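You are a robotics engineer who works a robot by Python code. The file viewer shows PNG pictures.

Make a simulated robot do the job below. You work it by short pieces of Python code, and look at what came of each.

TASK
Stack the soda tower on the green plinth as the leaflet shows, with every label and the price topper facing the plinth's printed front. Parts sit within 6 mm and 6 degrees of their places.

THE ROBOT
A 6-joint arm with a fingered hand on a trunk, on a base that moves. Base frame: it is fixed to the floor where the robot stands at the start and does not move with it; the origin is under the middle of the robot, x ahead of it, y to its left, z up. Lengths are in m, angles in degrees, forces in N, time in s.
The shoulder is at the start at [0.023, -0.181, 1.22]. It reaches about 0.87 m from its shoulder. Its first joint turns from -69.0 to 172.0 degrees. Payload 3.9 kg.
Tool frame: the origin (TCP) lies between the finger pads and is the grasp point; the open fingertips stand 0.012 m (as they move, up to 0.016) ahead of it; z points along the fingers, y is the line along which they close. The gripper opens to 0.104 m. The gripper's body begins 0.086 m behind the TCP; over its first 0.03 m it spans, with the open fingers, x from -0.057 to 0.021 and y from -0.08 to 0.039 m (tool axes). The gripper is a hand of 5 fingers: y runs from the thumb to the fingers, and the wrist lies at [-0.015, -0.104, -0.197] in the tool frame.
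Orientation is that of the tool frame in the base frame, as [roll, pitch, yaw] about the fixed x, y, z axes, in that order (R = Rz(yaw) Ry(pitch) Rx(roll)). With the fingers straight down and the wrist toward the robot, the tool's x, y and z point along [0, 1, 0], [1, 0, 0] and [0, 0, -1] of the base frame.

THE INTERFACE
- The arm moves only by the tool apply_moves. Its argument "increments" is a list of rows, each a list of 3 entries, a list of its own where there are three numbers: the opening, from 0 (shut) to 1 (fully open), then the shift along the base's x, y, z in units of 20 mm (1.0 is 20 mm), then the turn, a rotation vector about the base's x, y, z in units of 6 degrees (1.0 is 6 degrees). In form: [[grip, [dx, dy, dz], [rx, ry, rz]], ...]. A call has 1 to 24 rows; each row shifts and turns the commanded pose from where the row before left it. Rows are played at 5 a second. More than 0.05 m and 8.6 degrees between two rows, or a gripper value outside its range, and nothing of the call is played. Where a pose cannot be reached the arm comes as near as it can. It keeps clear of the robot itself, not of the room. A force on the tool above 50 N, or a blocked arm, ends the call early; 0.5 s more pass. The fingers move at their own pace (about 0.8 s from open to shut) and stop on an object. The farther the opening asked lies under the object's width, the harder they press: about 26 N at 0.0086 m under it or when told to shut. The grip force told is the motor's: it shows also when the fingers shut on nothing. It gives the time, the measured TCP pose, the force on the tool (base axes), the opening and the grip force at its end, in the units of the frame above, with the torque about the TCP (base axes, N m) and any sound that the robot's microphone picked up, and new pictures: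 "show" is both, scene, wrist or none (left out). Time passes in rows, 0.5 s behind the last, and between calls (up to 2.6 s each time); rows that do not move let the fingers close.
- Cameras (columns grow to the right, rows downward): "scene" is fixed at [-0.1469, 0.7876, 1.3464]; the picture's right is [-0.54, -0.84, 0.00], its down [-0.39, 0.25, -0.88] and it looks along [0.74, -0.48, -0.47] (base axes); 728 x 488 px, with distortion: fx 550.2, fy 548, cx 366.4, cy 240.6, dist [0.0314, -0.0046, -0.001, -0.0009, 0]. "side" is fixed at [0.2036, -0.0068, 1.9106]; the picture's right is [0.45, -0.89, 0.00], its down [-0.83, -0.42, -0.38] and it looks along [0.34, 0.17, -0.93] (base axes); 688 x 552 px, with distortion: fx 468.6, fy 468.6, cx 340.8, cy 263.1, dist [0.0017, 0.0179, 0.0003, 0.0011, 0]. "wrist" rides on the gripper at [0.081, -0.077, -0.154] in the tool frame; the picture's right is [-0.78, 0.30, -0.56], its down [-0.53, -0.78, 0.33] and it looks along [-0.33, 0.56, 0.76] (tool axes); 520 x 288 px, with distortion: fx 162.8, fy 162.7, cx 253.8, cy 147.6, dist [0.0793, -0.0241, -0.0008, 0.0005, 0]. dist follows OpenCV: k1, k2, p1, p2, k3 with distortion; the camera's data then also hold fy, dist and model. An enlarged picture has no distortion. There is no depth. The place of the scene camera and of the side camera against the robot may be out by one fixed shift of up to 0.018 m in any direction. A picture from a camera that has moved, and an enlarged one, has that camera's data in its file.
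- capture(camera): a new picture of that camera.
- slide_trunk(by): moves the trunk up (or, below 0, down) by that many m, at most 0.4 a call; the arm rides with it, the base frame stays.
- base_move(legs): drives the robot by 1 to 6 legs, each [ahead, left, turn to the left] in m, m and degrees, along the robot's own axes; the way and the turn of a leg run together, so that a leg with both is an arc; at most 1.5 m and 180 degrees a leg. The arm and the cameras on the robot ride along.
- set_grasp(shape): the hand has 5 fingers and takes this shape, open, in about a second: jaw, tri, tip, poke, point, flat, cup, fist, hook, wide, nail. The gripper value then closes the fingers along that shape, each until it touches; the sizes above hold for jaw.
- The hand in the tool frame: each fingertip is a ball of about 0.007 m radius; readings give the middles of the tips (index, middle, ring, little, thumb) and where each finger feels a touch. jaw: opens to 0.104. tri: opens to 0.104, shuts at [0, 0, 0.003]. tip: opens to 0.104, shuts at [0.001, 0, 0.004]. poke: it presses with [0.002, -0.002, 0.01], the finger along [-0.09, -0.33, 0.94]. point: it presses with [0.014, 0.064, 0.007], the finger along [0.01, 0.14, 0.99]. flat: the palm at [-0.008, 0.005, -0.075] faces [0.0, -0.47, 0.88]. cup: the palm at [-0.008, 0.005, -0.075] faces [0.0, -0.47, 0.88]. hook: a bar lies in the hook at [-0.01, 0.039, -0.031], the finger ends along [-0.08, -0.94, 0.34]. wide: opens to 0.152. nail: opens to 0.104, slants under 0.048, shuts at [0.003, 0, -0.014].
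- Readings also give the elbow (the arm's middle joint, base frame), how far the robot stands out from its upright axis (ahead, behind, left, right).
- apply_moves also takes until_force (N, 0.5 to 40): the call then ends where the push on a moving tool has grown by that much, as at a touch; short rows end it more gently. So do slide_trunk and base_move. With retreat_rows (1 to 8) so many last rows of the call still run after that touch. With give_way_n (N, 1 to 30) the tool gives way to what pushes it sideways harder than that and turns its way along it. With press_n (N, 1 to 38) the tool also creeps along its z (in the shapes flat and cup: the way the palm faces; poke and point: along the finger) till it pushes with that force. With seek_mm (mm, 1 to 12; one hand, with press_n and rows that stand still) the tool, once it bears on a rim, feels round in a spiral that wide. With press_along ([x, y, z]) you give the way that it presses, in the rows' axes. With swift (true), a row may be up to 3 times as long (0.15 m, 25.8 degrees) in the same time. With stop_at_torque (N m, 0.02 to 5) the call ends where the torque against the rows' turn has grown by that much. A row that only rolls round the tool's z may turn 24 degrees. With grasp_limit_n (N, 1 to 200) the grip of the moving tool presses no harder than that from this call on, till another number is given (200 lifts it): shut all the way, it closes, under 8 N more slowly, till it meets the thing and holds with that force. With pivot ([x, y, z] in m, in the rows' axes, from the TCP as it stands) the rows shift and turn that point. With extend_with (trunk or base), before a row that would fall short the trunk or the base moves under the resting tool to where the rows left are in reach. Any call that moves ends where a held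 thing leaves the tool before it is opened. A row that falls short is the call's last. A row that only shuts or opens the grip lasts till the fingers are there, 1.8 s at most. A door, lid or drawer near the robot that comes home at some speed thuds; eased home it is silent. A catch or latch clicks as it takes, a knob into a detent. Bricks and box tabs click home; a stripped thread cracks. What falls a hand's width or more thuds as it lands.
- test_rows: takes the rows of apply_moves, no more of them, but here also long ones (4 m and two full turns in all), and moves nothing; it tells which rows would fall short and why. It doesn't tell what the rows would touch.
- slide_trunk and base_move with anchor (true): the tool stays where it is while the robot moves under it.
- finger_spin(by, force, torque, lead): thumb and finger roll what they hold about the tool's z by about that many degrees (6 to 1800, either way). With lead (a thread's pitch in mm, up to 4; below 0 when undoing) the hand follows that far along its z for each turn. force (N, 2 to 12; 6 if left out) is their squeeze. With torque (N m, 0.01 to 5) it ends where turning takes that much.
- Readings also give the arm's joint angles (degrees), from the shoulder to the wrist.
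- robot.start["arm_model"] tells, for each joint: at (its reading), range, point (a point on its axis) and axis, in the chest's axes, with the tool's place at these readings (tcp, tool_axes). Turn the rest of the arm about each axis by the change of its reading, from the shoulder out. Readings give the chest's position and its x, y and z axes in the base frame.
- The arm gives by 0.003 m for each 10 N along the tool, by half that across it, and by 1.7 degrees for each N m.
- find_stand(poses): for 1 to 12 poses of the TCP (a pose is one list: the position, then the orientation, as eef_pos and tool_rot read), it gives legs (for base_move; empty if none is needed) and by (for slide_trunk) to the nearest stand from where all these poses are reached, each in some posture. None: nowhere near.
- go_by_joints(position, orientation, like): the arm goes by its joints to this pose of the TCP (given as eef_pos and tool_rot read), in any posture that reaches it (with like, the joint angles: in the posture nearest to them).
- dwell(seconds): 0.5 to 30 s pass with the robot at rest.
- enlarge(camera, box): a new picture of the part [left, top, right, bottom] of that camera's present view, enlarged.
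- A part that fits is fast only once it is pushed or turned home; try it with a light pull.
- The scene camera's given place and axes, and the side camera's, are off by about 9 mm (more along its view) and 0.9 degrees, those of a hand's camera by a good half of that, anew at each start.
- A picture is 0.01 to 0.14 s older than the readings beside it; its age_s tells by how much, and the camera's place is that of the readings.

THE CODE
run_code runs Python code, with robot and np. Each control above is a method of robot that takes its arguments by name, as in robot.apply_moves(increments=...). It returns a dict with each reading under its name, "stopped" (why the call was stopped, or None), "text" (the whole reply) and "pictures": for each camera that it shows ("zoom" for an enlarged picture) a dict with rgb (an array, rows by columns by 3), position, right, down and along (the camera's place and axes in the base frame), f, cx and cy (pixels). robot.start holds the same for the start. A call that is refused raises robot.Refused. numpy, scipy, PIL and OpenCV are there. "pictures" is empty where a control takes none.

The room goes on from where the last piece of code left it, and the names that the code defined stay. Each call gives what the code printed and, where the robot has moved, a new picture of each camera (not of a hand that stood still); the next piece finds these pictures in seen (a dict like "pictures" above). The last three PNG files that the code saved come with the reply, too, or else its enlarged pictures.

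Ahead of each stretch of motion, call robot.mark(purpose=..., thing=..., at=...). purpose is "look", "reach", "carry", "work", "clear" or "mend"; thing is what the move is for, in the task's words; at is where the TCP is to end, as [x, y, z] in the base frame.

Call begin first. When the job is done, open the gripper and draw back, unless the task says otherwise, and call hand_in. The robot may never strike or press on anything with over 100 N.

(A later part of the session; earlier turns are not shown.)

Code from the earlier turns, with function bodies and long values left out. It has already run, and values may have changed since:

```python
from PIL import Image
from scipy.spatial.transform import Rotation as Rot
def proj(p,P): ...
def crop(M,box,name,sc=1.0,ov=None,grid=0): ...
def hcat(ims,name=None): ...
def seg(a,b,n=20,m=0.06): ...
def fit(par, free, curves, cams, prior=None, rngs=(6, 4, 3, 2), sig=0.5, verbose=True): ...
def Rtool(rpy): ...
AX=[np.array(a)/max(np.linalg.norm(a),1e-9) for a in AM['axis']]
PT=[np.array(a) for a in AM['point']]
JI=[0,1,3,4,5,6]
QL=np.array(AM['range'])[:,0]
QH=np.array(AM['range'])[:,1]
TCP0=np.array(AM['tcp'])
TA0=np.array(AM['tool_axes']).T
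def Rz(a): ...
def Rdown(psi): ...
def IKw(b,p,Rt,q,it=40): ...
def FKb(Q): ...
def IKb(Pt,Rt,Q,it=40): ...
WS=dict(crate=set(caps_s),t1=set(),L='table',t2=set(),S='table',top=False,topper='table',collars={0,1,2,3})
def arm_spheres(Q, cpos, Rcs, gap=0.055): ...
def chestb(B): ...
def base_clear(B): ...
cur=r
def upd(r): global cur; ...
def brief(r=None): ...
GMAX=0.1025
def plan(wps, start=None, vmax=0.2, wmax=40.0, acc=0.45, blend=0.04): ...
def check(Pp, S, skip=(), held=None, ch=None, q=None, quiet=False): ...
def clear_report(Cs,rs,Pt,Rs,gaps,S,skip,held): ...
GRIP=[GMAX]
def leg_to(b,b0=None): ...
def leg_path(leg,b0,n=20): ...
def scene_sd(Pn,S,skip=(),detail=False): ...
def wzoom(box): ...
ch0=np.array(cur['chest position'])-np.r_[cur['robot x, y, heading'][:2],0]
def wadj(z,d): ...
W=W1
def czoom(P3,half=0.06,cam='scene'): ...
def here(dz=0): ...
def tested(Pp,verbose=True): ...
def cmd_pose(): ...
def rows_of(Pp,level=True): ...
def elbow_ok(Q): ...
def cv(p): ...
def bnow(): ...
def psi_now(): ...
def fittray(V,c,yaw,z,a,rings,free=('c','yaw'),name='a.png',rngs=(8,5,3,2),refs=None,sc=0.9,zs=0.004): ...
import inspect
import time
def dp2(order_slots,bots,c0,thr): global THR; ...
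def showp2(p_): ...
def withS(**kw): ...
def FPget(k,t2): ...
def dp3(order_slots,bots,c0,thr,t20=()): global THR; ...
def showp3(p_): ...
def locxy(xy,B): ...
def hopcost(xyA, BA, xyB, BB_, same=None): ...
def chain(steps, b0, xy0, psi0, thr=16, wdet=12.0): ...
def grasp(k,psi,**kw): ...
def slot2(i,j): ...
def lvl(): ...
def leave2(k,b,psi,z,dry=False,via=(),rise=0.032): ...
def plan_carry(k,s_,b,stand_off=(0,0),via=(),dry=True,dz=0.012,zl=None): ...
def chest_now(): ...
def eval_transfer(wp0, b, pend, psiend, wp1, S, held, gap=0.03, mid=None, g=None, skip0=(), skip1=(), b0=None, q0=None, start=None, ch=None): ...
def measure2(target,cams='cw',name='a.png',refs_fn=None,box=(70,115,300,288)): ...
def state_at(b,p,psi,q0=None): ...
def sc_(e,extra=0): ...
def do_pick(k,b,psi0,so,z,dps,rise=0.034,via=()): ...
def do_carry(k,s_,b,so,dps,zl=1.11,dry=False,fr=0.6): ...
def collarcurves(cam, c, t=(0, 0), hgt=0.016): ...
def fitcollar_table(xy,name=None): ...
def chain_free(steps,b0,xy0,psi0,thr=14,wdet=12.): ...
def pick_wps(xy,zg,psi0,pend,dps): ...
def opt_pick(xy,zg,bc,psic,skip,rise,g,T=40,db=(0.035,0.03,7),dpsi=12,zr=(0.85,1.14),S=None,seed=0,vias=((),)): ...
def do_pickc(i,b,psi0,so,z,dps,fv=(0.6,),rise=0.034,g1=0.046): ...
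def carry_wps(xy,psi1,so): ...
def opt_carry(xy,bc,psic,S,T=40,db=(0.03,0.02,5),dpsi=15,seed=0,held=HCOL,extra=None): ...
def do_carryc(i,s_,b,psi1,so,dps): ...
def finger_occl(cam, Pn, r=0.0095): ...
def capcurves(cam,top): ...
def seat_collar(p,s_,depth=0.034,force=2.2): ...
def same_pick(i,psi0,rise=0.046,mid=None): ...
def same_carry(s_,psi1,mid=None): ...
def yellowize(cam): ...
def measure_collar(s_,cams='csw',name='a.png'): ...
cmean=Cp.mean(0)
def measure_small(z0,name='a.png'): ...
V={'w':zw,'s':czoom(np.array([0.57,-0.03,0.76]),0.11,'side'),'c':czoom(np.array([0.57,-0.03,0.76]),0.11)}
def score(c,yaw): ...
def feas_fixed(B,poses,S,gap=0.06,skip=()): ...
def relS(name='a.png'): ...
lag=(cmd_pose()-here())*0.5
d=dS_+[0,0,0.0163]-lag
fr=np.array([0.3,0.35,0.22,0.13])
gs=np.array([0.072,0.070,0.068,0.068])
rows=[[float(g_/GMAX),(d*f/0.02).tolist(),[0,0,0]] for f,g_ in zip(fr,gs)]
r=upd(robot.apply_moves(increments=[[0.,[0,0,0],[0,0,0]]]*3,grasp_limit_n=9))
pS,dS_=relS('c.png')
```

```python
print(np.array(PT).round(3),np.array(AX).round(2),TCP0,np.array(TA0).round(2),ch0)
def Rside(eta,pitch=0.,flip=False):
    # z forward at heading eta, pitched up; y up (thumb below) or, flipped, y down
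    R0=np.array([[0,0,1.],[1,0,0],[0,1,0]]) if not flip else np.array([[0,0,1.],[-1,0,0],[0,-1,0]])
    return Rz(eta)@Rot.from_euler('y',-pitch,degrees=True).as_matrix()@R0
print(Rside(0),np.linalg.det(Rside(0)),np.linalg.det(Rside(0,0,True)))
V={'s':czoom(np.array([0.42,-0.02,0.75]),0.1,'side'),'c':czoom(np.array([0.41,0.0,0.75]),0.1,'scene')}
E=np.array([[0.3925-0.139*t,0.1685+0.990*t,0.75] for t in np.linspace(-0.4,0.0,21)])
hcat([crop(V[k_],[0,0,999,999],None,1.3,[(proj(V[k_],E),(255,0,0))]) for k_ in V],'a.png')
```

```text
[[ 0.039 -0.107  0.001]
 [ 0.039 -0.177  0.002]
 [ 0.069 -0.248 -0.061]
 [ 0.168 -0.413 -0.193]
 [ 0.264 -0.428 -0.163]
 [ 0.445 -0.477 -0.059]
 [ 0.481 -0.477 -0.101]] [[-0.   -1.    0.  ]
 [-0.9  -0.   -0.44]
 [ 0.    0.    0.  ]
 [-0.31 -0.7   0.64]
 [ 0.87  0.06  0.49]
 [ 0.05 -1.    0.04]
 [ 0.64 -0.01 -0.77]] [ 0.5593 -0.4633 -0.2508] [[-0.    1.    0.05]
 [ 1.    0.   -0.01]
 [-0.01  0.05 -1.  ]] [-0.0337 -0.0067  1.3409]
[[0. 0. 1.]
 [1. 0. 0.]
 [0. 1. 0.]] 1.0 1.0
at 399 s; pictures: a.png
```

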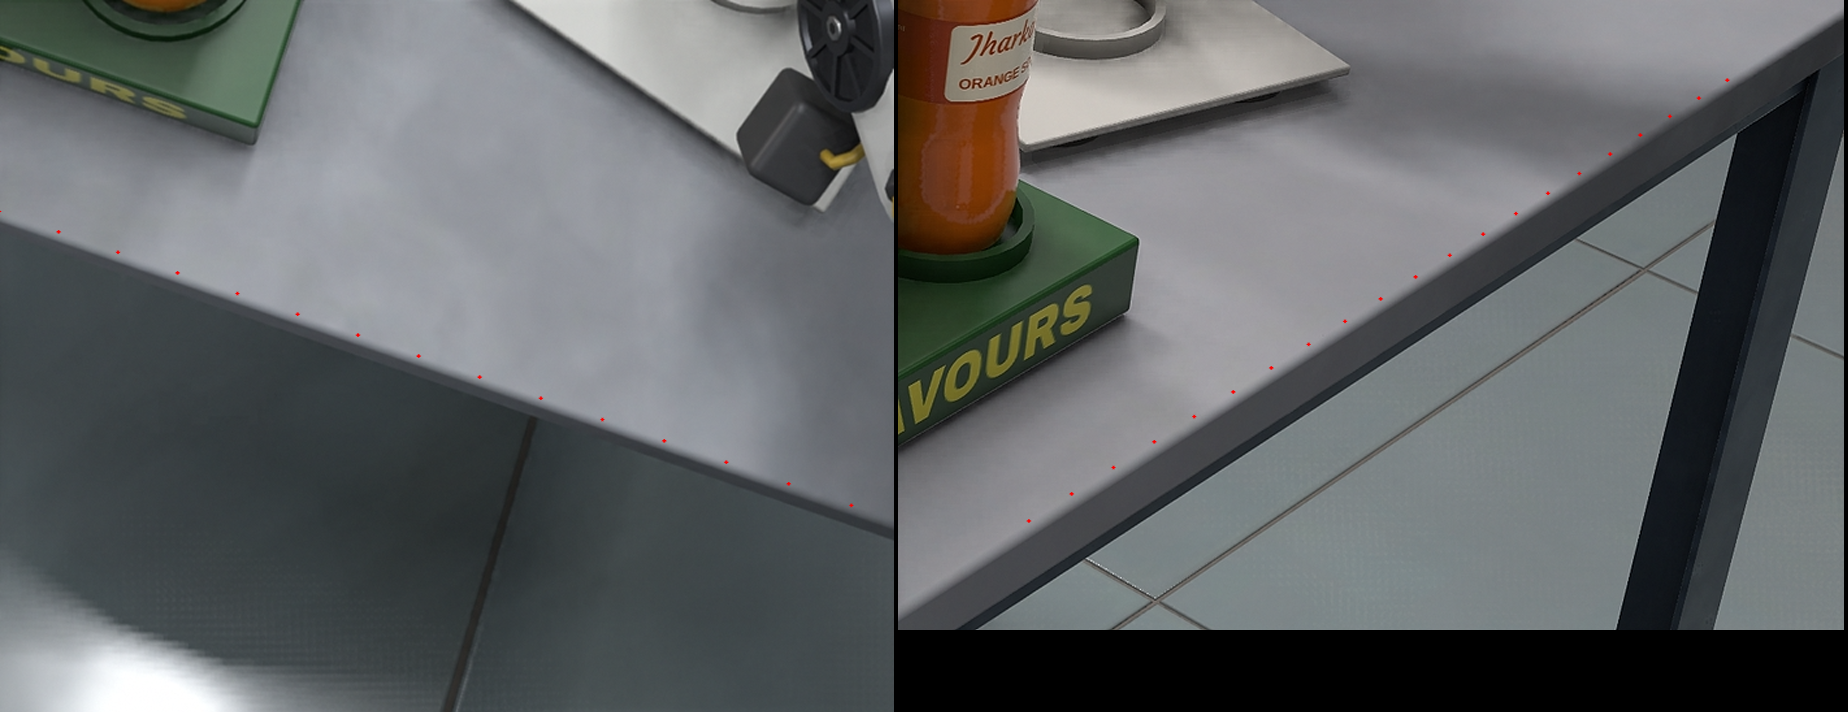

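```python
nT=np.array([np.cos(0.1396),np.sin(0.1396),0]); tT=np.array([-nT[1],nT[0],0]); E0=np.array([0.3925,0.1685,0.])
def ec(p):
    A_=E0+nT*p['d0']+tT*-0.38+[0,0,p['z']]; B_=E0+nT*p['d1']+tT*-0.05+[0,0,p['z']]; return [(k_,*seg(A_,B_,40)) for k_ in V]
pe,G=fit(dict(d0=-0.004,d1=-0.004,z=0.73),['d0','d1','z'],ec,lambda p:V,None,rngs=(6,4,2),verbose=False); print(pe)
hcat([crop(V[k_],[0,0,999,999],None,1.3,[(proj(V[k_],G[k_][0]),(255,0,0))]) for k_ in V],'a.png')
# postures in the chest frame
def smin(Q):
    _,_,J,_=FKb(Q); return np.linalg.svd(J,compute_uv=False)[:,-1]
def jm(Q): return np.minimum(Q-QL,QH-Q)[:,JI].min(1)
print('ref smin',smin(np.array([cur['joint angles'],[47,13.6,0,86,18.8,-96,-7.7],[25.7,63,0,98.8,101,-100,-54],[32.5,-3.4,0,44.4,20.4,-45.4,-39.7]])))
seeds=np.array([[10,25,0,80,0,50,0],[10,25,0,80,90,-50,-90],[10,25,0,80,-90,-50,90],[10,25,0,80,60,50,-60],[10,25,0,80,-60,50,60],[10,25,0,80,130,-50,-130],[10,25,0,80,-130,-50,130],[10,25,0,80,60,-50,120],[10,25,0,80,-60,-50,-120]],float)
for flip in (False,True):
    rows_=[]
    G_=np.array([[x,y,z,eta] for x in np.arange(0.35,0.8,0.05) for y in np.arange(-0.55,0.11,0.05) for z in (-0.24,) for eta in np.arange(-60,61,15.)])
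    for sd in seeds:
        sc=np.full(len(G_),99.); Q=np.tile(sd,(len(G_),1)); Qs=[]
        for pit in (0,20):
            Rt=np.array([Rside(e_,pit,flip) for e_ in G_[:,3]]); Q,ok=IKb(G_[:,:3],Rt,Q,60); Qs.append(Q.copy())
            sc=np.minimum(sc,np.where(ok,np.minimum(np.minimum(jm(Q),smin(Q)*400),10+elbow_ok(Q)*600),-50))
        rows_+=[(round(sc[j],1),G_[j].round(2).tolist(),Qs[0][j][JI].round().astype(int).tolist(),Qs[1][j][JI].round().astype(int).tolist()) for j in np.argsort(-sc)[:2]]
    rows_.sort(key=lambda t:-t[0]); print('flip',flip)
    for t in rows_[:10]: print('  ',t)
```

```text
{'d0': np.float64(-0.0009972517360922917), 'd1': np.float64(-0.0012692914728631808), 'z': np.float64(0.7222530811030166)}
ref smin [0.0752 0.0986 0.0481 0.0593]
flip False
   (np.float64(33.4), [0.4, -0.2, -0.24, 45.0], [-19, 23, 98, -15, 62, 48], [-10, 12, 84, -11, 82, 45])
   (np.float64(33.4), [0.4, -0.2, -0.24, 45.0], [-19, 23, 98, -15, 62, 48], [-10, 12, 84, -11, 82, 45])
   (np.float64(33.4), [0.4, -0.2, -0.24, 45.0], [-19, 23, 98, -15, 62, 48], [-10, 12, 84, -11, 82, 45])
   (np.float64(33.4), [0.4, -0.2, -0.24, 45.0], [-19, 23, 98, -15, 62, 48], [-10, 12, 84, -11, 82, 45])
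   (np.float64(32.9), [0.45, -0.2, -0.24, 45.0], [-9, 20, 90, -19, 62, 52], [0, 11, 75, -13, 82, 46])
   (np.float64(32.9), [0.45, -0.2, -0.24, 45.0], [-9, 20, 90, -19, 62, 52], [0, 11, 75, -13, 82, 46])
   (np.float64(32.9), [0.45, -0.2, -0.24, 45.0], [-9, 20, 90, -19, 62, 52], [0, 11, 75, -13, 82, 46])
   (np.float64(32.9), [0.45, -0.2, -0.24, 45.0], [-9, 20, 90, -19, 62, 52], [0, 11, 75, -13, 82, 46])
   (np.float64(32.5), [0.45, -0.25, -0.24, 15.0], [-20, 16, 106, 3, 42, 16], [-9, 10, 87, 1, 70, 16])
   (np.float64(30.7), [0.4, -0.25, -0.24, 15.0], [-30, 19, 113, 8, 45, 11], [-18, 11, 95, 3, 71, 15])
flip True
   (np.float64(34.5), [0.55, -0.15, -0.24, 60.0], [19, 31, 91, -105, 80, -55], [12, 28, 85, -85, 66, -74])
   (np.float64(34.5), [0.55, -0.15, -0.24, 60.0], [19, 31, 91, -105, 80, -55], [12, 28, 85, -85, 66, -74])
   (np.float64(34.5), [0.55, -0.15, -0.24, 60.0], [19, 31, 91, -105, 80, -55], [12, 28, 85, -85, 66, -74])
   (np.float64(34.5), [0.55, -0.15, -0.24, 60.0], [19, 31, 91, -105, 80, -55], [12, 28, 85, -85, 66, -74])
   (np.float64(34.4), [0.5, -0.15, -0.24, 60.0], [10, 37, 102, -100, 75, -51], [2, 33, 95, -80, 61, -72])
   (np.float64(34.4), [0.5, -0.15, -0.24, 60.0], [10, 37, 102, -100, 75, -51], [2, 33, 95, -80, 61, -72])
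   (np.float64(34.4), [0.5, -0.15, -0.24, 60.0], [10, 37, 102, -100, 75, -51], [2, 33, 95, -80, 61, -72])
   (np.float64(34.4), [0.5, -0.15, -0.24, 60.0], [10, 37, 102, -100, 75, -51], [2, 33, 95, -80, 61, -72])
   (np.float64(31.1), [0.55, -0.5, -0.24, -60.0], [24, 16, 91, -28, -84, -128], [17, 14, 84, -51, -64, -112])
   (np.float64(31.1), [0.55, -0.5, -0.24, -60.0], [24, 16, 91, -28, -84, -128], [17, 14, 84, -51, -64, -112])
at 399 s; pictures: a.png
```

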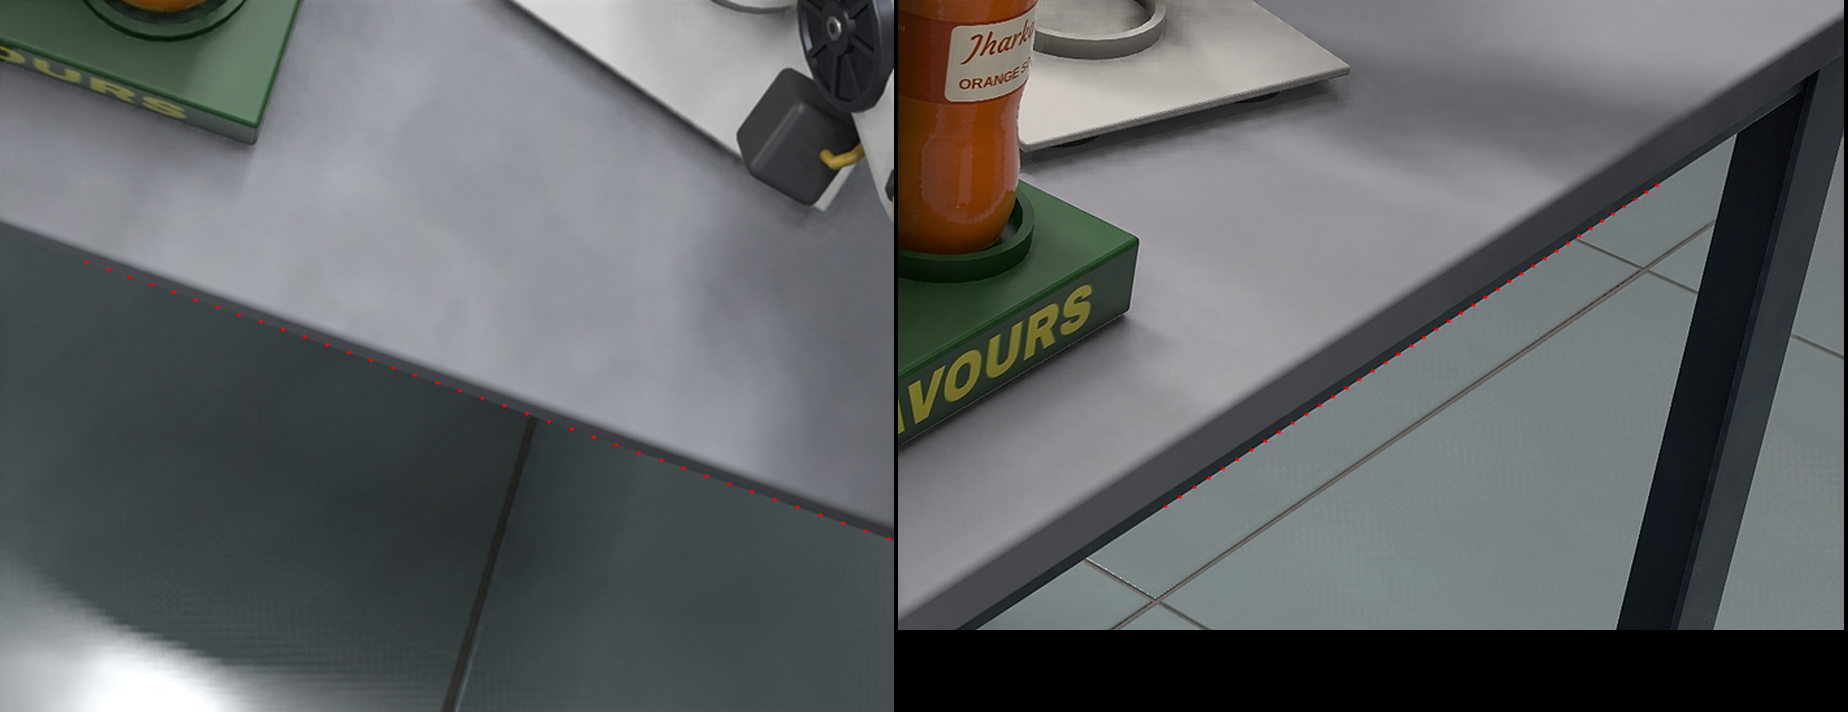

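```python
DE=-0.004; OV=0.040; DEP=0.018
def evalposes(B,poses,S,seed,skip=(),gap=0.03,table=True):
    n=len(B); Q=np.tile(np.array(seed,float),(n,1)); sc=np.full(n,99.); Qs=[]; idx=np.arange(n)
    for p_,Rt in poses:
        c,Rcs=chestb(B[idx]); RT_=Rcs.transpose(0,2,1); q,ok=IKb(np.einsum('nij,nj->ni',RT_,p_-c),RT_@Rt,Q[idx],50); Q[idx]=q
        s_=np.minimum(np.minimum(jm(q),smin(q)*400),10+elbow_ok(q)*600); Cs,rs=arm_spheres(q,c,Rcs,gap)
        s_=np.minimum(s_,(scene_sd(Cs[:,:17],S,skip=tuple(skip))-rs[:17]).min(1)*500)
        # forearm and wrist against the own trunk
        l=np.einsum('nij,nmj->nmi',RT_,Cs[:,6:]-c[:,None]); dtr=np.linalg.norm(np.maximum(np.abs(l[...,:2]-[0.034,0])-[0.13,0.13],0),axis=-1)-rs[6:]
        s_=np.minimum(s_,10+dtr.min(1)*400)
        sc[idx]=np.minimum(sc[idx],np.where(ok,s_,-50)); Qs.append(Q.copy()); idx=idx[sc[idx]>0]
        if not len(idx): break
    return sc,Qs
def pinchpose(c,yaw,z,side,delta,pitch,flip,back=0.):
    # tray centre c, pinch on the edge whose inward normal is yaw+side
    n_=Rz(yaw+side)@[1,0,0]; R_=Rside(yaw+side+delta,pitch,flip); return np.r_[c,z]-n_*(W['Sa']-DEP)-(Rz(yaw+side+delta)@[back,0,0]),R_
seedB=[-10,20,0,95,0,50,10]; seedA=[24,16,0,91,-28,-84,-128]
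B7=np.array([[x,y,a,0.005] for x in np.arange(-0.3,0.16,0.04) for y in np.arange(-0.18,0.15,0.04) for a in np.arange(10,81,10.)]); B7=B7[base_clear(B7)>0.03]; print(len(B7))
t0=time.time()
for flip,seed in ((False,seedB),(True,seedA)):
  for side in (0,90):
    for delta in (-30,0,30):
        poses=[pinchpose(cmean,7.3,1.1095,side,delta,pit,flip,bk) for pit,bk in ((0,0),(22,0),(10,0.07))]
        sc,Qs=evalposes(B7,poses,WS,seed); j=sc.argmax(); print('P2',flip,side,delta,sc[j].round(1),(sc>20).sum(),B7[j,:3].round(2),[q[j][JI].round().astype(int).tolist() for q in Qs[:2]])
print(time.time()-t0)
```

```text
808
P2 False 0 -30 7.5 0 [-0.22  0.06 70.  ] [[9, 32, 80, 85, 88, -89], [22, 28, 46, 57, 97, -66]]
P2 False 0 0 11.1 0 [-0.14 -0.06 70.  ] [[3, 23, 94, 75, 65, -80], [15, 19, 62, 43, 83, -53]]
P2 False 0 30 1.9 0 [-0.02  0.02 60.  ] [[-21, 20, 117, 57, 44, -50], [-8, 13, 90, 26, 70, -24]]
P2 False 90 -30 3.4 0 [ 0.14 -0.02 80.  ] [[-61, 46, 127, 57, 78, -37], [-40, 28, 106, 34, 86, -19]]
P2 False 90 0 9.5 0 [ 0.14 -0.06 80.  ] [[-56, 60, 112, 47, 80, -6], [-30, 34, 93, 26, 88, 14]]
P2 False 90 30 -0.1 0 [ 0.14 -0.02 80.  ] [[-47, 60, 90, 24, 94, 30], [-26, 39, 79, 18, 104, 45]]
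P2 True 0 -30 28.9 36 [-0.26  0.14 50.  ] [[37, 17, 69, -34, -82, -118], [31, 15, 61, -59, -67, -100]]
P2 True 0 0 30.7 81 [-0.18 -0.1  70.  ] [[26, 21, 86, -24, -83, -125], [19, 19, 78, -51, -63, -108]]
P2 True 0 30 25.0 14 [-0.14 -0.14 70.  ] [[15, 28, 103, -1, -73, -144], [7, 25, 95, -28, -43, -125]]
P2 True 90 -30 3.7 0 [ 0.1  -0.18 70.  ] [[-3, 23, 133, 11, -76, -162], [-14, 18, 125, -3, -37, -158]]
P2 True 90 0 -50.0 0 [-0.3  -0.18 10.  ] [[69, -21, 25, 36, -46, -172], [69, -21, 25, 36, -46, -172]]
P2 True 90 30 3.0 0 [-0.02 -0.06 70.  ] [[-30, 86, 68, -22, 67, -110], [-1, 61, 51, -38, 88, -109]]
7.2148449420928955
at 399 s; pictures: none, as the robot has not moved
```

```python
B8=np.array([[x,y,a,0.005] for x in np.arange(-0.32,0.0,0.03) for y in np.arange(-0.26,0.15,0.03) for a in np.arange(35,86,5.)]); B8=B8[base_clear(B8)>0.03]; print(len(B8))
def trayedge(t): return (E0+nT*(DE-OV+W['Sa'])+tT*t)[:2]
t0=time.time(); res=[]
for delta in (-15,0,15):
    sc2,Qs2=evalposes(B8,[pinchpose(cmean,7.3,1.1095+dz,0,delta,pit,True,bk) for pit,bk,dz in ((0,0,0),(22,0,0.03),(10,0.07,0))],WS,seedA)
    g=np.where(sc2>18)[0]
    for t in (-0.19,-0.23,-0.27):
        for dzt in (0.005,-0.1,-0.2,-0.3):
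            Bg=B8[g].copy(); Bg[:,3]=dzt
            sc1,Qs1=evalposes(Bg,[pinchpose(trayedge(t),8,0.7598+dz,0,delta,pit,True,bk) for pit,bk,dz in ((0,0,0),(22,0,0.04),(0,0.06,0))],WS,seedA,skip=('S',))
            m=np.minimum(sc1,sc2[g]); j=m.argmax(); res.append((round(m[j],1),delta,t,dzt,Bg[j,:3].round(2).tolist(),round(sc1[j],1),round(sc2[g][j],1),Qs1[0][j][JI].round().astype(int).tolist(),Qs2[0][g[j]][JI].round().astype(int).tolist()))
res.sort(key=lambda t:-t[0]); print(time.time()-t0)
for t in res[:20]: print(t)
```

```text
1628
13.379836082458496
(np.float64(31.1), 0, -0.19, -0.1, [-0.2, -0.17, 80.0], np.float64(31.6), np.float64(31.1), [-24, 25, 92, -34, -63, -81], [29, 30, 76, -20, -81, -118])
(np.float64(31.1), 0, -0.23, -0.1, [-0.2, -0.17, 80.0], np.float64(32.1), np.float64(31.1), [-31, 29, 94, -32, -62, -75], [29, 30, 76, -20, -81, -118])
(np.float64(31.0), -15, -0.19, -0.1, [-0.23, -0.02, 65.0], np.float64(31.0), np.float64(31.0), [-22, 26, 90, -33, -63, -82], [32, 22, 76, -28, -84, -118])
(np.float64(31.0), -15, -0.23, -0.1, [-0.23, -0.02, 65.0], np.float64(31.1), np.float64(31.0), [-28, 31, 91, -30, -61, -76], [32, 22, 76, -28, -84, -118])
(np.float64(30.2), 0, -0.27, -0.1, [-0.17, -0.23, 85.0], np.float64(30.5), np.float64(30.2), [-34, 28, 97, -33, -67, -72], [32, 29, 70, -23, -82, -115])
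(np.float64(30.0), -15, -0.19, -0.2, [-0.23, -0.05, 65.0], np.float64(30.5), np.float64(30.0), [-21, 32, 108, -23, -80, -91], [37, 18, 68, -32, -81, -118])
(np.float64(30.0), -15, -0.27, -0.1, [-0.23, -0.05, 65.0], np.float64(30.8), np.float64(30.0), [-29, 33, 91, -29, -60, -75], [37, 18, 68, -32, -81, -118])
(np.float64(29.6), 15, -0.19, -0.1, [-0.14, -0.23, 85.0], np.float64(29.6), np.float64(32.1), [-29, 21, 97, -39, -57, -85], [20, 33, 89, -13, -81, -122])
(np.float64(29.6), 15, -0.23, -0.1, [-0.14, -0.26, 85.0], np.float64(29.6), np.float64(30.4), [-31, 23, 97, -39, -56, -84], [27, 29, 81, -17, -78, -125])
(np.float64(28.8), 0, -0.19, -0.2, [-0.2, -0.2, 80.0], np.float64(29.1), np.float64(28.8), [-23, 34, 109, -23, -80, -89], [35, 27, 68, -24, -78, -119])
(np.float64(28.0), -15, -0.23, -0.2, [-0.2, -0.11, 70.0], np.float64(28.0), np.float64(29.8), [-25, 32, 112, -24, -85, -85], [39, 17, 65, -35, -84, -114])
(np.float64(27.3), 15, -0.27, -0.1, [-0.14, -0.26, 80.0], np.float64(27.3), np.float64(28.1), [-32, 23, 98, -40, -52, -85], [33, 21, 75, -22, -74, -129])
(np.float64(27.1), 0, -0.23, -0.2, [-0.17, -0.26, 85.0], np.float64(27.7), np.float64(27.1), [-26, 34, 112, -23, -85, -84], [39, 26, 61, -28, -78, -115])
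(np.float64(26.8), 0, -0.27, 0.005, [-0.14, -0.23, 85.0], np.float64(26.8), np.float64(29.2), [-24, 16, 71, -51, -53, -62], [31, 26, 75, -26, -86, -115])
(np.float64(26.6), -15, -0.27, 0.005, [-0.17, -0.14, 75.0], np.float64(26.9), np.float64(26.6), [-19, 17, 68, -47, -56, -62], [37, 19, 68, -35, -88, -111])
(np.float64(26.4), -15, -0.27, -0.2, [-0.2, -0.14, 70.0], np.float64(27.3), np.float64(26.4), [-28, 35, 112, -22, -84, -83], [45, 15, 56, -39, -81, -111])
(np.float64(26.4), 15, -0.19, -0.2, [-0.17, -0.26, 80.0], np.float64(27.2), np.float64(26.4), [-21, 28, 110, -25, -69, -102], [35, 24, 70, -20, -71, -130])
(np.float64(26.3), 0, -0.23, 0.005, [-0.14, -0.23, 85.0], np.float64(26.3), np.float64(29.2), [-18, 14, 68, -51, -54, -65], [31, 26, 75, -26, -86, -115])
(np.float64(26.1), 0, -0.19, 0.005, [-0.17, -0.17, 85.0], np.float64(26.1), np.float64(26.3), [-20, 18, 68, -49, -52, -63], [19, 37, 87, -14, -89, -112])
(np.float64(25.9), -15, -0.23, 0.005, [-0.17, -0.14, 75.0], np.float64(25.9), np.float64(26.6), [-13, 14, 65, -48, -57, -65], [37, 19, 68, -35, -88, -111])
at 399 s; pictures: none, as the robot has not moved
```

```python
W['Sc']=pS['c'].copy(); W['Syaw']=pS['yaw']
cm_=cmd_pose(); d=np.r_[W['Sc'],0.7715]-cm_; d[:2]+=(cm_-here())[:2]*0.5; g_=0.072/GMAX; print(d)
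rows=[[g_,[0,0,0],[0,0,0]],[g_,(d*[1,1,0.4]/0.02).tolist(),[0,0,0]],[g_,(d*[0,0,0.6]/0.02).tolist(),[0,0,0]]]
robot.mark(purpose='mend',thing='small tray',at=np.r_[W['Sc'],0.773].tolist())
r=upd(robot.apply_moves(increments=rows[:1])); GRIP[0]=0.072
r=upd(robot.apply_moves(increments=rows[1:],until_force=3.0)); brief()
r=upd(robot.apply_moves(increments=[[0.,[0,0,0],[0,0,0]]]*2,grasp_limit_n=5,press_n=3.5)); GRIP[0]=0.; print(r['text'])
pS,dS_=relS('c.png')
```

```text
[-0.0024 -0.004  -0.0058]
t 402.5 tcp [0.5925, -0.0496, 0.7736] rot [179.7, 0.3, 148.1] psi 58.1 F [-0.6, 0.4, 3.6] gap 0.0722 gf 0.1 q [10.6, 21.3, 0.0, 71.9, 35.5, -48.8, -25.0] base [-0.0128, -0.1377, 45.8] ch [-0.028, -0.1606, 1.3454] STOP: stopped in row 2: the force on the tool changed by as much as was asked; the commanded pose now lies on the row's line, as far along as the tool got
    ['touch: [-, [-0.0101, 0.0426, 0.0123], -, -, -]', "joints allow a turn about the tool's z of: [130.0, -50.0]", "stopped in row 2: the force on the tool changed by as much as was asked; the commanded pose now lies on the row's line, as far along as the tool got"]
clock: 403.9
eef_pos: [0.5938, -0.0495, 0.7735]
tool_rot: [179.9, 0.3, 148.0]
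force: [1.7, 0.6, 4.1]
mean force: [0.49, 0.41, 2.9]
wrist_torque: [-0.01, -0.02, 0.01]
finger_gap: 0.056
grip_force: 4.5
shape: tri
fingertips: [[0.0093, 0.0357, 0.0033], [-0.0088, 0.0357, 0.0036], [-0.0249, -0.0072, -0.0595], [-0.0364, -0.0072, -0.065], [0.0004, -0.0353, 0.0026]]
touch: [[0.0094, 0.031, 0.0049], [-0.0099, 0.0327, 0.0096], -, -, [0.0013, -0.0329, 0.0058]]
joint angles: [10.7, 21.3, 0.0, 71.8, 35.4, -48.9, -24.9]
elbow: [0.2761, -0.2785, 1.0463]
joints allow a turn about the tool's z of: [130.0, -50.0]
trunk travel left (down, up): [-0.449, 0.008]
robot x, y, heading: [-0.0128, -0.1377, 45.8]
stands out: [0.554, 0.297, 0.285, 0.453]
chest position: [-0.0279, -0.1605, 1.3454]
chest axes: [[0.6961, 0.7179, -0.0007], [-0.7179, 0.6961, 0.0026], [0.0024, -0.0014, 1.0]]
tray-tcp mm [ -1.3   0.5 -10.3] yaw -8.69 tilt [0.83 0.04] cmd-meas [-0.4 -0.  -2. ]
at 404 s; pictures: scene, wrist, side, c.png
```

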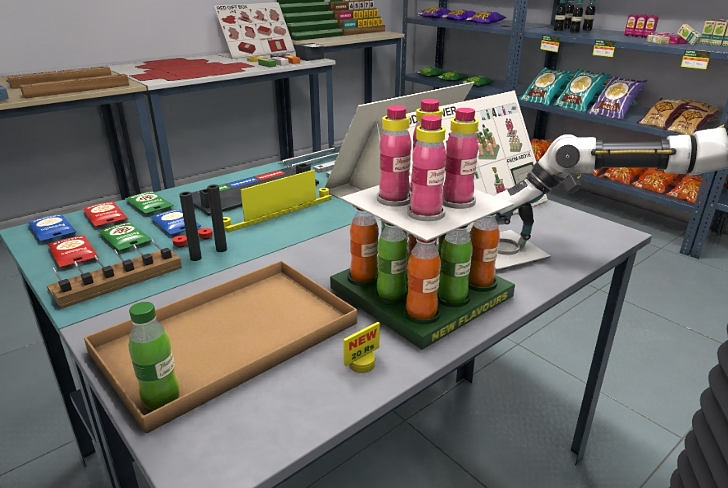

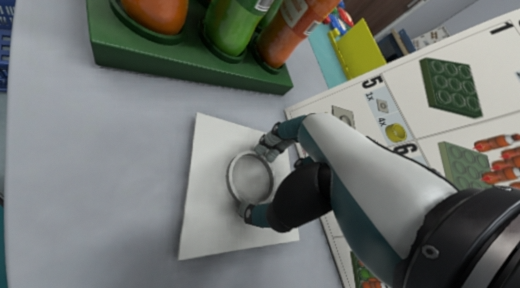

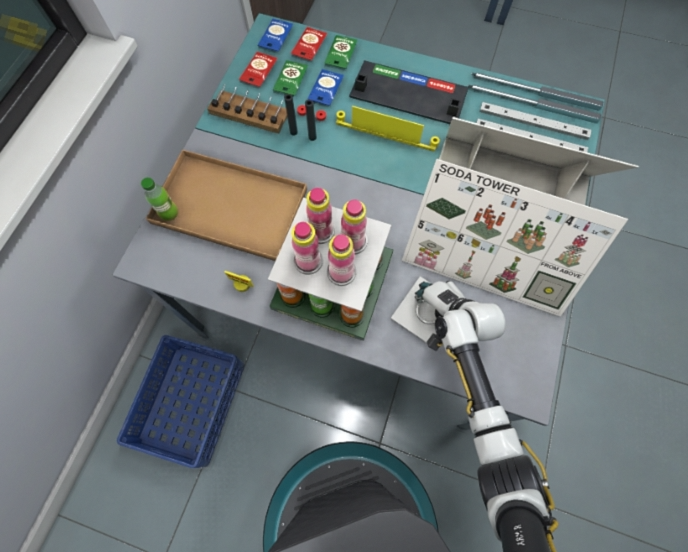

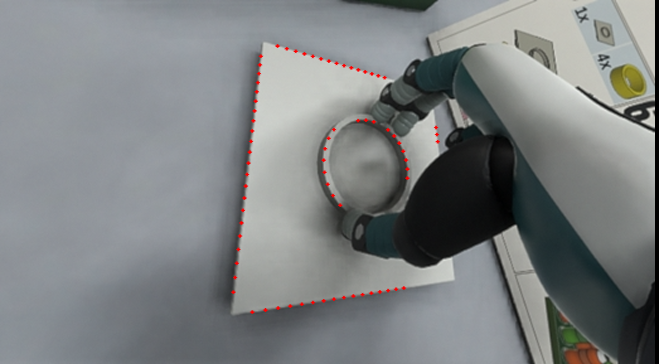

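```python
OV=0.039; goal=trayedge(-0.23); cm_=cmd_pose(); d=goal-pS['c']; dyaw=8.0-np.degrees(pS['yaw'])
Pp=plan([dict(p=cm_+np.r_[d,0],psi=psi_now()+dyaw,v=0.065)],dict(p=cm_,psi=psi_now(),g=0.),acc=0.15); ok,Qs,out=check(Pp,WS,skip=['S','table']); print(goal,d,dyaw,tested(Pp))
if ok and out['arm'][0]>0.02:
    robot.mark(purpose='mend',thing='small tray',at=Pp[-1,:3].tolist())
    r=upd(robot.apply_moves(increments=rows_of(Pp),press_n=2.5)); print(r['text'])
    W['Sc']=here()[:2]+Rz(dyaw)[:2,:2]@dS_[:2]; W['Syaw']=np.radians(8.)
    P0=np.r_[W['Sc'],0.7613]; V={'c':czoom(P0,0.09,'scene'),'s':czoom(P0,0.09,'side'),'w':wadj(wzoom([130,90,330,288]),W['dW'])}
    pS=fittray(V,P0[:2],W['Syaw'],P0[2],W['Sa'],[(0,0)],free=('c','yaw','z','tilt','o'),name='a.png',rngs=(10,7,5,3,2))
    print(pS['c'],np.degrees(pS['yaw']),pS['z'],np.degrees(pS['tilt']),pS['o'].round(4),'overhang',W['Sa']+DE-(np.r_[pS['c'],0]-E0)@nT)
```

```text
rows 13 IK True qmargin 36 dq/row 3 qend [-9, 18, 96, 37, -55, -33] {'arm': (0.074, 'plinth', 25, 36), 'tips': (0.084, 'leaflet', 0, 1)}
[ 0.4498 -0.0557] [-0.1426 -0.0067] 16.689209325476916 True
clock: 406.9
eef_pos: [0.4495, -0.057, 0.774]
tool_rot: [179.7, 0.4, 164.6]
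force: [1.0, 0.0, 3.3]
wrist_torque: [-0.09, 0.01, 0.02]
finger_gap: 0.0554
grip_force: 4.9
shape: tri
fingertips: [[0.0078, 0.035, 0.0035], [-0.0088, 0.0357, 0.0036], [-0.0248, -0.0065, -0.0637], [-0.0372, -0.0061, -0.0692], [0.0004, -0.0353, 0.0026]]
touch: [[0.0078, 0.0301, 0.0041], [-0.0095, 0.0312, 0.0055], -, -, [0.0013, -0.033, 0.0067]]
joint angles: [-9.5, 17.2, 0.0, 98.1, 35.5, -55.2, -32.7]
elbow: [0.1819, -0.3408, 1.032]
joints allow a turn about the tool's z of: [50.0, -140.0]
trunk travel left (down, up): [-0.449, 0.008]
robot x, y, heading: [-0.0128, -0.1377, 45.8]
stands out: [0.445, 0.297, 0.285, 0.383]
chest position: [-0.0279, -0.1606, 1.3451]
chest axes: [[0.6961, 0.7179, 0.0], [-0.7179, 0.6961, 0.0025], [0.0017, -0.0018, 1.0]]
[ 0.4476 -0.057 ] 7.530591122048419 0.7622771318904444 [0.9219 0.4752] [-0.0007  0.0005  0.0005  0.0006  0.     -0.0031] overhang 0.04141903883034012
at 407 s; pictures: scene, wrist, side, a.png
```

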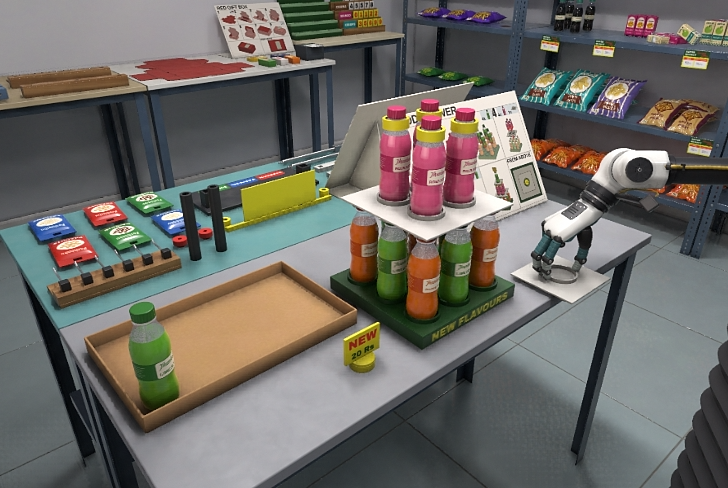

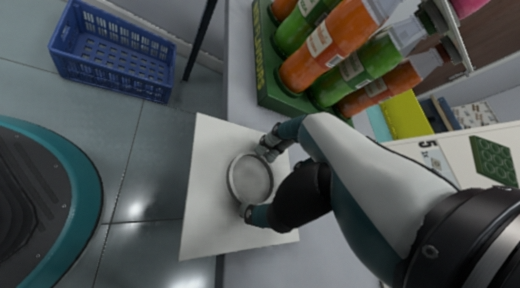

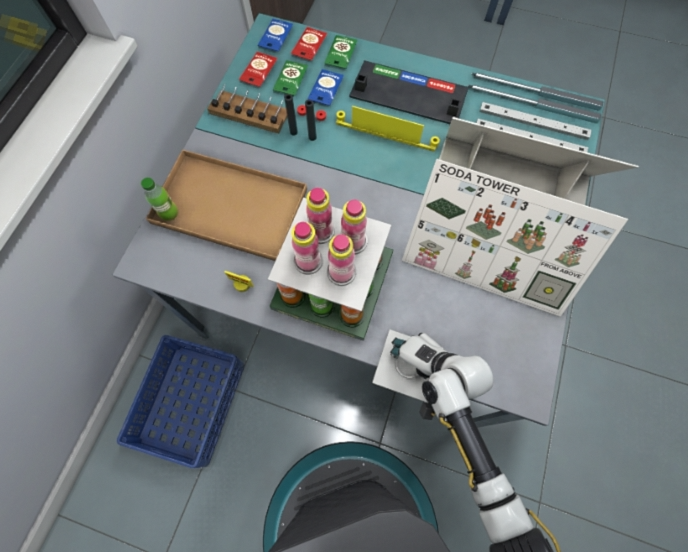

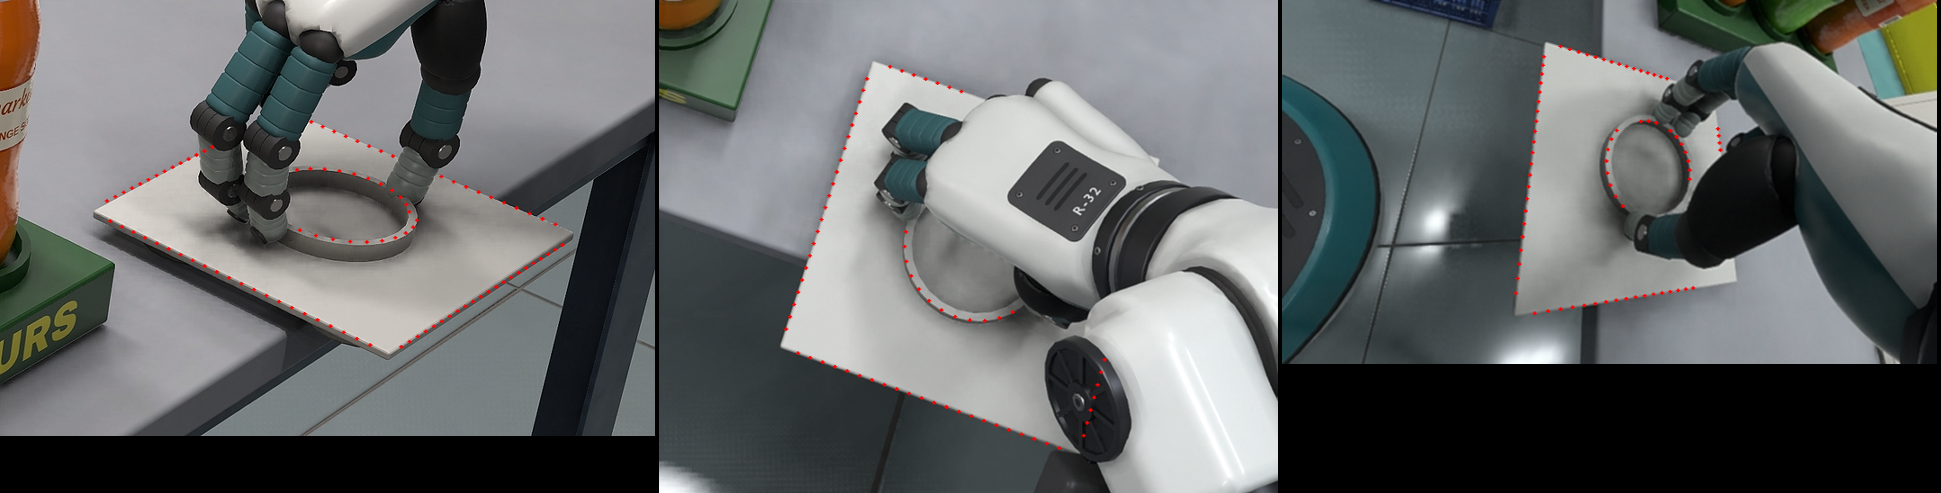

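```python
W['Sc']=pS['c'].copy(); W['Syaw']=pS['yaw']
def plan6(wps,start=None,vmax=0.2,wmax=38.,acc=0.4,blend=0.04):
    # wps: dict(p,R,g,v,b). returns P (n,3), Rs (n,3,3), G (n)
    st=start or dict(p=cmd_pose(),R=Rtool(cur['tool_rot']),g=GRIP[0]); k=vmax/np.radians(wmax)
    Ps=[np.array(st['p'],float)]; Rs=[Rot.from_matrix(st['R'])]; Gs=[st['g']]; V=[];Bl=[]
    for w in wps: Ps.append(np.array(w['p'],float)); Rs.append(Rot.from_matrix(w['R']) if w.get('R') is not None else Rs[-1]); Gs.append(w.get('g',Gs[-1])); V.append(w.get('v',vmax)); Bl.append(w.get('b',blend))
    lerp=lambda a,b,t:(a[0]+(b[0]-a[0])*t,Rot.from_rotvec((b[1]*a[1].inv()).as_rotvec()*t)*a[1],a[2]+(b[2]-a[2])*t)
    N=list(zip(Ps,Rs,Gs)); dist=lambda a,b:max(np.linalg.norm(a[0]-b[0]),k*(a[1].inv()*b[1]).magnitude())
    L=[max(dist(N[i],N[i+1]),1e-6) for i in range(len(N)-1)]; D=[N[0]];VV=[V[0]]; a=N[0]
    for i in range(len(L)):
        last=i==len(L)-1; bi=0 if last else min(Bl[i],L[i]*(0.5 if i else 0.8),L[i+1]*(0.5 if i+1<len(L)-1 else 0.8))
        e=lerp(N[i+1],N[i],bi/L[i]); n=max(2,int(dist(e,a)/0.003))
        for t in np.linspace(0,1,n+1)[1:]: D.append(lerp(a,e,t)); VV.append(V[i])
        if not last:
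            a=lerp(N[i+1],N[i+2],bi/L[i+1]); u1=(N[i+1][0]-N[i][0])/L[i]; u2=(N[i+2][0]-N[i+1][0])/L[i+1]; vc=np.sqrt(acc*1.5*max(2*bi,0.002)/max(np.linalg.norm(u2-u1),1e-3))
            for t in np.linspace(0,1,max(4,int(2*bi/0.003)))[1:]: D.append(lerp(lerp(e,N[i+1],t),lerp(N[i+1],a,t),t)); VV.append(min(vc,V[i] if t<0.5 else V[i+1]))
    ds=np.maximum([dist(D[i],D[i+1]) for i in range(len(D)-1)],1e-7); v=np.array(VV); v[0]=0.01; v[-1]=0.008
    for i in range(len(ds)): v[i+1]=min(v[i+1],np.sqrt(v[i]**2+2*acc*ds[i]))
    for i in range(len(ds))[::-1]: v[i]=min(v[i],np.sqrt(v[i+1]**2+2*acc*ds[i]))
    t=np.r_[0,np.cumsum(2*ds/(v[1:]+v[:-1]))]; n=max(1,int(np.ceil(t[-1]/0.2))); u=np.interp(np.linspace(0,t[-1],n+1),t,np.arange(len(D)))
    O=[lerp(D[min(int(x),len(D)-2)],D[min(int(x),len(D)-2)+1],x-min(int(x),len(D)-2)) for x in u]
    return np.array([o[0] for o in O]),np.array([o[1].as_matrix() for o in O]),np.array([o[2] for o in O])
def rows6(T):
    P_,Rs,G_=T; return [[float(np.clip(G_[i]/GMAX,0,1)),((P_[i]-P_[i-1])/0.02).round(6).tolist(),(np.degrees(Rot.from_matrix(Rs[i]@Rs[i-1].T).as_rotvec())/6).round(6).tolist()] for i in range(1,len(P_))]
def check6(T,S=None,skip=(),held=None,ch=None,q=None,quiet=False):
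    # held: spheres (x,y,z,r) in the tool frame
    S=S or WS; P_,Rs,G_=T; ch=ch or chest_now(); q=np.array(cur['joint angles'] if q is None else q,float); Qs=[];oks=[];Pd=[];Rd=[];Gd=[]
    for i in range(len(P_)):
        for f in ((0.5,1.) if i else (1.,)):
            j=max(i-1,0); p_=P_[j]+(P_[i]-P_[j])*f; R_=Rot.from_rotvec(Rot.from_matrix(Rs[i]@Rs[j].T).as_rotvec()*f).as_matrix()@Rs[j]
            q,ok=IKw(ch,p_,R_,q,30); Qs.append(q); oks.append(ok); Pd.append(p_); Rd.append(R_); Gd.append(G_[i])
    Qs,Pd,Rd,Gd=map(np.array,(Qs,Pd,Rd,Gd)); n=len(Qs); Cs,rs=arm_spheres(Qs,np.tile(ch[0],(n,1)),np.tile(ch[1],(n,1,1)),min(max(0.03,Gd.max()),0.062))
    out=clear_report(Cs,rs,Pd,Rd,np.maximum(Gd,0.01),S,skip,None)
    if held is not None:
        H=np.array(held); D=scene_sd(Pd[:,None]+np.einsum('nij,mj->nmi',Rd,H[:,:3]),S,tuple(skip)+('table',),True); kk=min(D,key=lambda k_:(D[k_]-H[:,3]).min()); m=D[kk]-H[:,3]; out['held']=(round(float(m.min()),3),kk,int(np.unravel_index(m.argmin(),m.shape)[0]))
    l=(Cs[:,6:]-ch[0])@ch[1]; out['trunk']=round(float((np.linalg.norm(np.maximum(np.abs(l[...,:2]-[0.034,0])-[0.13,0.13],0),axis=-1)-rs[6:]).min()),3)
    out['jm']=round(float(jm(Qs).min())); out['smin']=round(float(smin(Qs).min()),3); out['el']=round(float(elbow_ok(Qs).min()),3); out['dq']=round(float(np.abs(np.diff(Qs,axis=0)).max()*2))
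    if not quiet: print('  rows',len(P_)-1,'IK',all(oks),'qend',Qs[-1][JI].round().astype(int).tolist(),out)
    return all(oks),Qs,out
def go6(wps,skip=(),held=None,first=None,tail=(),mark=None,dry=False,pk={},minc=0.006,S=None,**kw):
    g0=GRIP[0] if first is None else first; T=plan6(wps,dict(p=cmd_pose(),R=Rtool(cur['tool_rot']),g=g0),**pk)
    if first is not None: T=tuple(np.concatenate([x[:1],x]) for x in T)
    ok,Qs,out=check6(T,S,skip,held); rows=rows6(T)+[[float(g_/GMAX),[0,0,0],[0,0,0]] for g_ in tail]
    st=int(np.ceil((len(T[0])-1)/24)); idx=list(range(0,len(T[0])-1,st))+[len(T[0])-1]
    t=robot.test_rows(increments=rows6(tuple(x[idx] for x in T)))['text'].split('\n')[0]
    if not t.startswith('every row'): print('  TEST:',t); ok=False
    if not ok or out['arm'][0]<minc or dry: print('NOT RUN'); return None
    if mark: robot.mark(purpose=mark[0],thing=mark[1],at=T[0][-1].tolist())
    nb=int(np.ceil(len(rows)/24)); sz=int(np.ceil(len(rows)/nb))
    for i in range(0,len(rows),sz):
        r=upd(robot.apply_moves(increments=rows[i:i+sz],**kw))
        if r['stopped']: break
    GRIP[0]=rows[-1][0]*GMAX; brief(); print('   err',(here()-T[0][-1]).round(4),np.degrees(Rot.from_matrix(Rtool(cur['tool_rot'])@T[1][-1].T).as_rotvec()).round(1)); return r
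DEP=0.017
B9=np.array([[x,y,a,0.005] for x in np.arange(-0.22,-0.05,0.015) for y in np.arange(-0.28,-0.08,0.015) for a in np.arange(62.5,91,2.5)]); B9=B9[base_clear(B9)>0.03]
for delta in (0,-8):
    sc2,Qs2=evalposes(B9,[pinchpose(cmean,7.3,1.1095+dz,0,delta,pit,True,bk) for pit,bk,dz in ((0,0,0),(24,0,0.03),(10,0.07,0))],WS,seedA)
    sc1,Qs1=evalposes(B9,[pinchpose(W['Sc'],7.7,0.7598+dz,0,delta,pit,True,bk) for pit,bk,dz in ((0,0,0),(24,0,0.04),(5,0.05,0))],WS,seedA,skip=('S',))
    m=np.minimum(sc1,sc2); dist=np.linalg.norm(B9[:,:2]-bnow()[:2],axis=1)+np.abs(B9[:,2]-bnow()[2])*0.004
    for j in np.argsort(-(np.minimum(m,25)-dist*30))[:4]: print(delta,B9[j,:3].round(3),sc1[j].round(1),sc2[j].round(1),Qs1[0][j][JI].round(),Qs2[0][j][JI].round())
```

```text
0 [-0.13  -0.115 75.   ] 24.0 24.8 [-27.  14.  74. -59. -47. -62.] [  21.   22.   95.  -26.  -90. -122.]
0 [-0.145 -0.16  77.5  ] 24.7 28.1 [-22.  14.  71. -55. -49. -65.] [  26.   22.   85.  -27.  -87. -120.]
0 [-0.13 -0.16 80.  ] 24.6 24.7 [-25.  13.  73. -55. -51. -63.] [  23.   25.   90.  -25.  -90. -118.]
0 [-0.145 -0.175 77.5  ] 24.8 29.6 [-20.  13.  70. -55. -49. -66.] [  29.   21.   81.  -28.  -85. -120.]
-8 [-0.145 -0.085 70.   ] 25.1 25.2 [-23.  13.  72. -56. -49. -65.] [  26.   16.   88.  -33.  -90. -121.]
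-8 [-0.16  -0.115 70.   ] 24.9 28.0 [-18.  13.  68. -55. -50. -67.] [  32.   15.   79.  -35.  -86. -120.]
-8 [-0.16 -0.13 72.5 ] 25.7 28.4 [-17.  13.  68. -53. -51. -66.] [  32.   17.   77.  -33.  -87. -118.]
-8 [-0.16 -0.1  70.  ] 24.8 27.7 [-20.  14.  69. -54. -49. -66.] [  30.   16.   82.  -33.  -87. -120.]
at 407 s; pictures: none, as the robot has not moved
```

```python
bE=np.array([-0.145,-0.14,76.]); pUp=np.array([0.425,-0.062,0.845]); psiU=62.
Bp=leg_path(leg_to(bE),bnow()); q=np.array(cur['joint angles'],float)
for b in Bp[::5]:
    ch,q,ok=state_at(b,pUp,psiU,q); print(b.round(2),ok,q[JI].round(),smin(q[None]).round(3),elbow_ok(q[None]).round(3))
pg,Rg=pinchpose(W['Sc'],7.7,0.7598,0,0,8,True,0.045); print(pg)
Rmid=Rot.from_rotvec((Rot.from_matrix(Rg)*Rot.from_matrix(Rdown(psiU)).inv()).as_rotvec()*0.55).as_matrix()@Rdown(psiU)
wpR=[dict(p=[0.345,-0.073,0.835],R=Rmid,g=0.05,b=0.05),dict(p=pg+[-0.01,0,0.012],R=Rg,g=0.034,b=0.01),dict(p=pg,R=Rg)]
T=plan6(wpR,dict(p=pUp,R=Rdown(psiU),g=0.072)); ok,Qs,out=check6(T,ch=ch,q=q); print(Qs[::4][:,JI].round())
```

```text
[-0.01 -0.14 45.8 ] True [-15.  15. 115.  21. -63. -11.] [0.083] [0.119]
[-0.05 -0.13 53.35] True [-22.  31. 114.  26. -51.   5.] [0.079] [0.205]
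[-0.08 -0.13 60.9 ] True [-34.  48. 111.  25. -36.  25.] [0.063] [0.278]
[-0.11 -0.13 68.45] True [-51.  64. 102.   2. -17.  67.] [0.018] [0.33]
[-0.14 -0.14 76.  ] False [-66.  84.  85. -78. -16. 172.] [0.012] [0.361]
[ 0.3519 -0.0699  0.7598]
  rows 22 IK False qend [-24, 9, 67, -75, -51, -51] {'arm': (0.006, 'L', 4, 43), 'tips': (0.017, 'S', 44, 1), 'trunk': 0.039, 'jm': 0, 'smin': 0.0, 'el': 0.077, 'dq': 58}
[[-66.  85.  84. -79. -16. 172.]
 [-66. 103.  87. -74. -28. 172.]
 [-66.  86.  99. -29. -22. 108.]
 [-54.  65. 111.   5. -41.  39.]
 [-43.  47. 114.   5. -58.   6.]
 [-36.  33. 113.  -6. -68. -17.]
 [-32.  21. 110. -19. -70. -35.]
 [-30.  14. 102. -32. -66. -46.]
 [-28.  10.  93. -44. -61. -52.]
 [-28.   8.  84. -57. -56. -54.]
 [-27.   8.  74. -70. -53. -54.]
 [-24.   9.  67. -75. -51. -51.]]
at 407 s; pictures: none, as the robot has not moved
```

```python
B10=np.array([[x,y,a,0.005] for x in np.arange(-0.28,-0.05,0.02) for y in np.arange(-0.16,0.15,0.02) for a in np.arange(35,71,2.5)]); B10=B10[base_clear(B10)>0.03]
sc1,Qs1=evalposes(B10,[pinchpose(W['Sc'],7.7,0.7598+dz,0,0,pit,True,bk) for pit,bk,dz in ((0,0,0),(24,0,0.04),(8,0.05,0),(15,0,0.38))],WS,seedA,skip=('S',))
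best=[]
for psiU in (62,75):
    sc0,_=evalposes(B10,[(np.array([0.44,-0.06,0.835]),Rdown(psiU))],WS,cur['joint angles'],skip=('S',))
    m=np.minimum(sc0,sc1); dist=np.linalg.norm(B10[:,:2]-bnow()[:2],axis=1)+np.abs(B10[:,2]-bnow()[2])*0.004
    for j in np.argsort(-(np.minimum(m,24)-dist*20))[:6]: print(psiU,B10[j,:3].round(3),sc0[j].round(1),sc1[j].round(1),Qs1[0][j][JI].round(),Qs1[-1][j][JI].round())
```

```text
62 [-0.18 -0.16 57.5 ] 27.4 17.3 [ -3.   8.  57. -65. -35. -78.] [  -5.   12.  126.  -41.  -76. -131.]
62 [-0.18 -0.16 55.  ] 29.1 16.5 [ -2.   7.  55. -67. -34. -79.] [  -2.    7.  124.  -42.  -73. -135.]
62 [-0.18 -0.14 55.  ] 27.7 16.4 [ -4.   8.  58. -66. -34. -79.] [  -6.   11.  127.  -39.  -74. -132.]
62 [-0.16 -0.16 57.5 ] 28.1 16.2 [ -6.   6.  60. -66. -37. -78.] [  -6.    6.  128.  -44.  -74. -134.]
62 [-0.2  -0.16 60.  ] 24.8 17.1 [ -3.  11.  56. -62. -35. -77.] [  -8.   22.  125.  -35.  -79. -122.]
62 [-0.18 -0.16 60.  ] 25.4 16.7 [ -5.   9.  59. -63. -37. -77.] [  -8.   17.  127.  -39.  -79. -126.]
75 [-0.18 -0.16 57.5 ] 26.4 17.3 [ -3.   8.  57. -65. -35. -78.] [  -5.   12.  126.  -41.  -76. -131.]
75 [-0.18 -0.16 55.  ] 28.1 16.5 [ -2.   7.  55. -67. -34. -79.] [  -2.    7.  124.  -42.  -73. -135.]
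75 [-0.18 -0.14 55.  ] 26.9 16.4 [ -4.   8.  58. -66. -34. -79.] [  -6.   11.  127.  -39.  -74. -132.]
75 [-0.16 -0.16 57.5 ] 26.7 16.2 [ -6.   6.  60. -66. -37. -78.] [  -6.    6.  128.  -44.  -74. -134.]
75 [-0.2  -0.16 60.  ] 24.1 17.1 [ -3.  11.  56. -62. -35. -77.] [  -8.   22.  125.  -35.  -79. -122.]
75 [-0.18 -0.16 60.  ] 24.3 16.7 [ -5.   9.  59. -63. -37. -77.] [  -8.   17.  127.  -39.  -79. -126.]
at 407 s; pictures: none, as the robot has not moved
```

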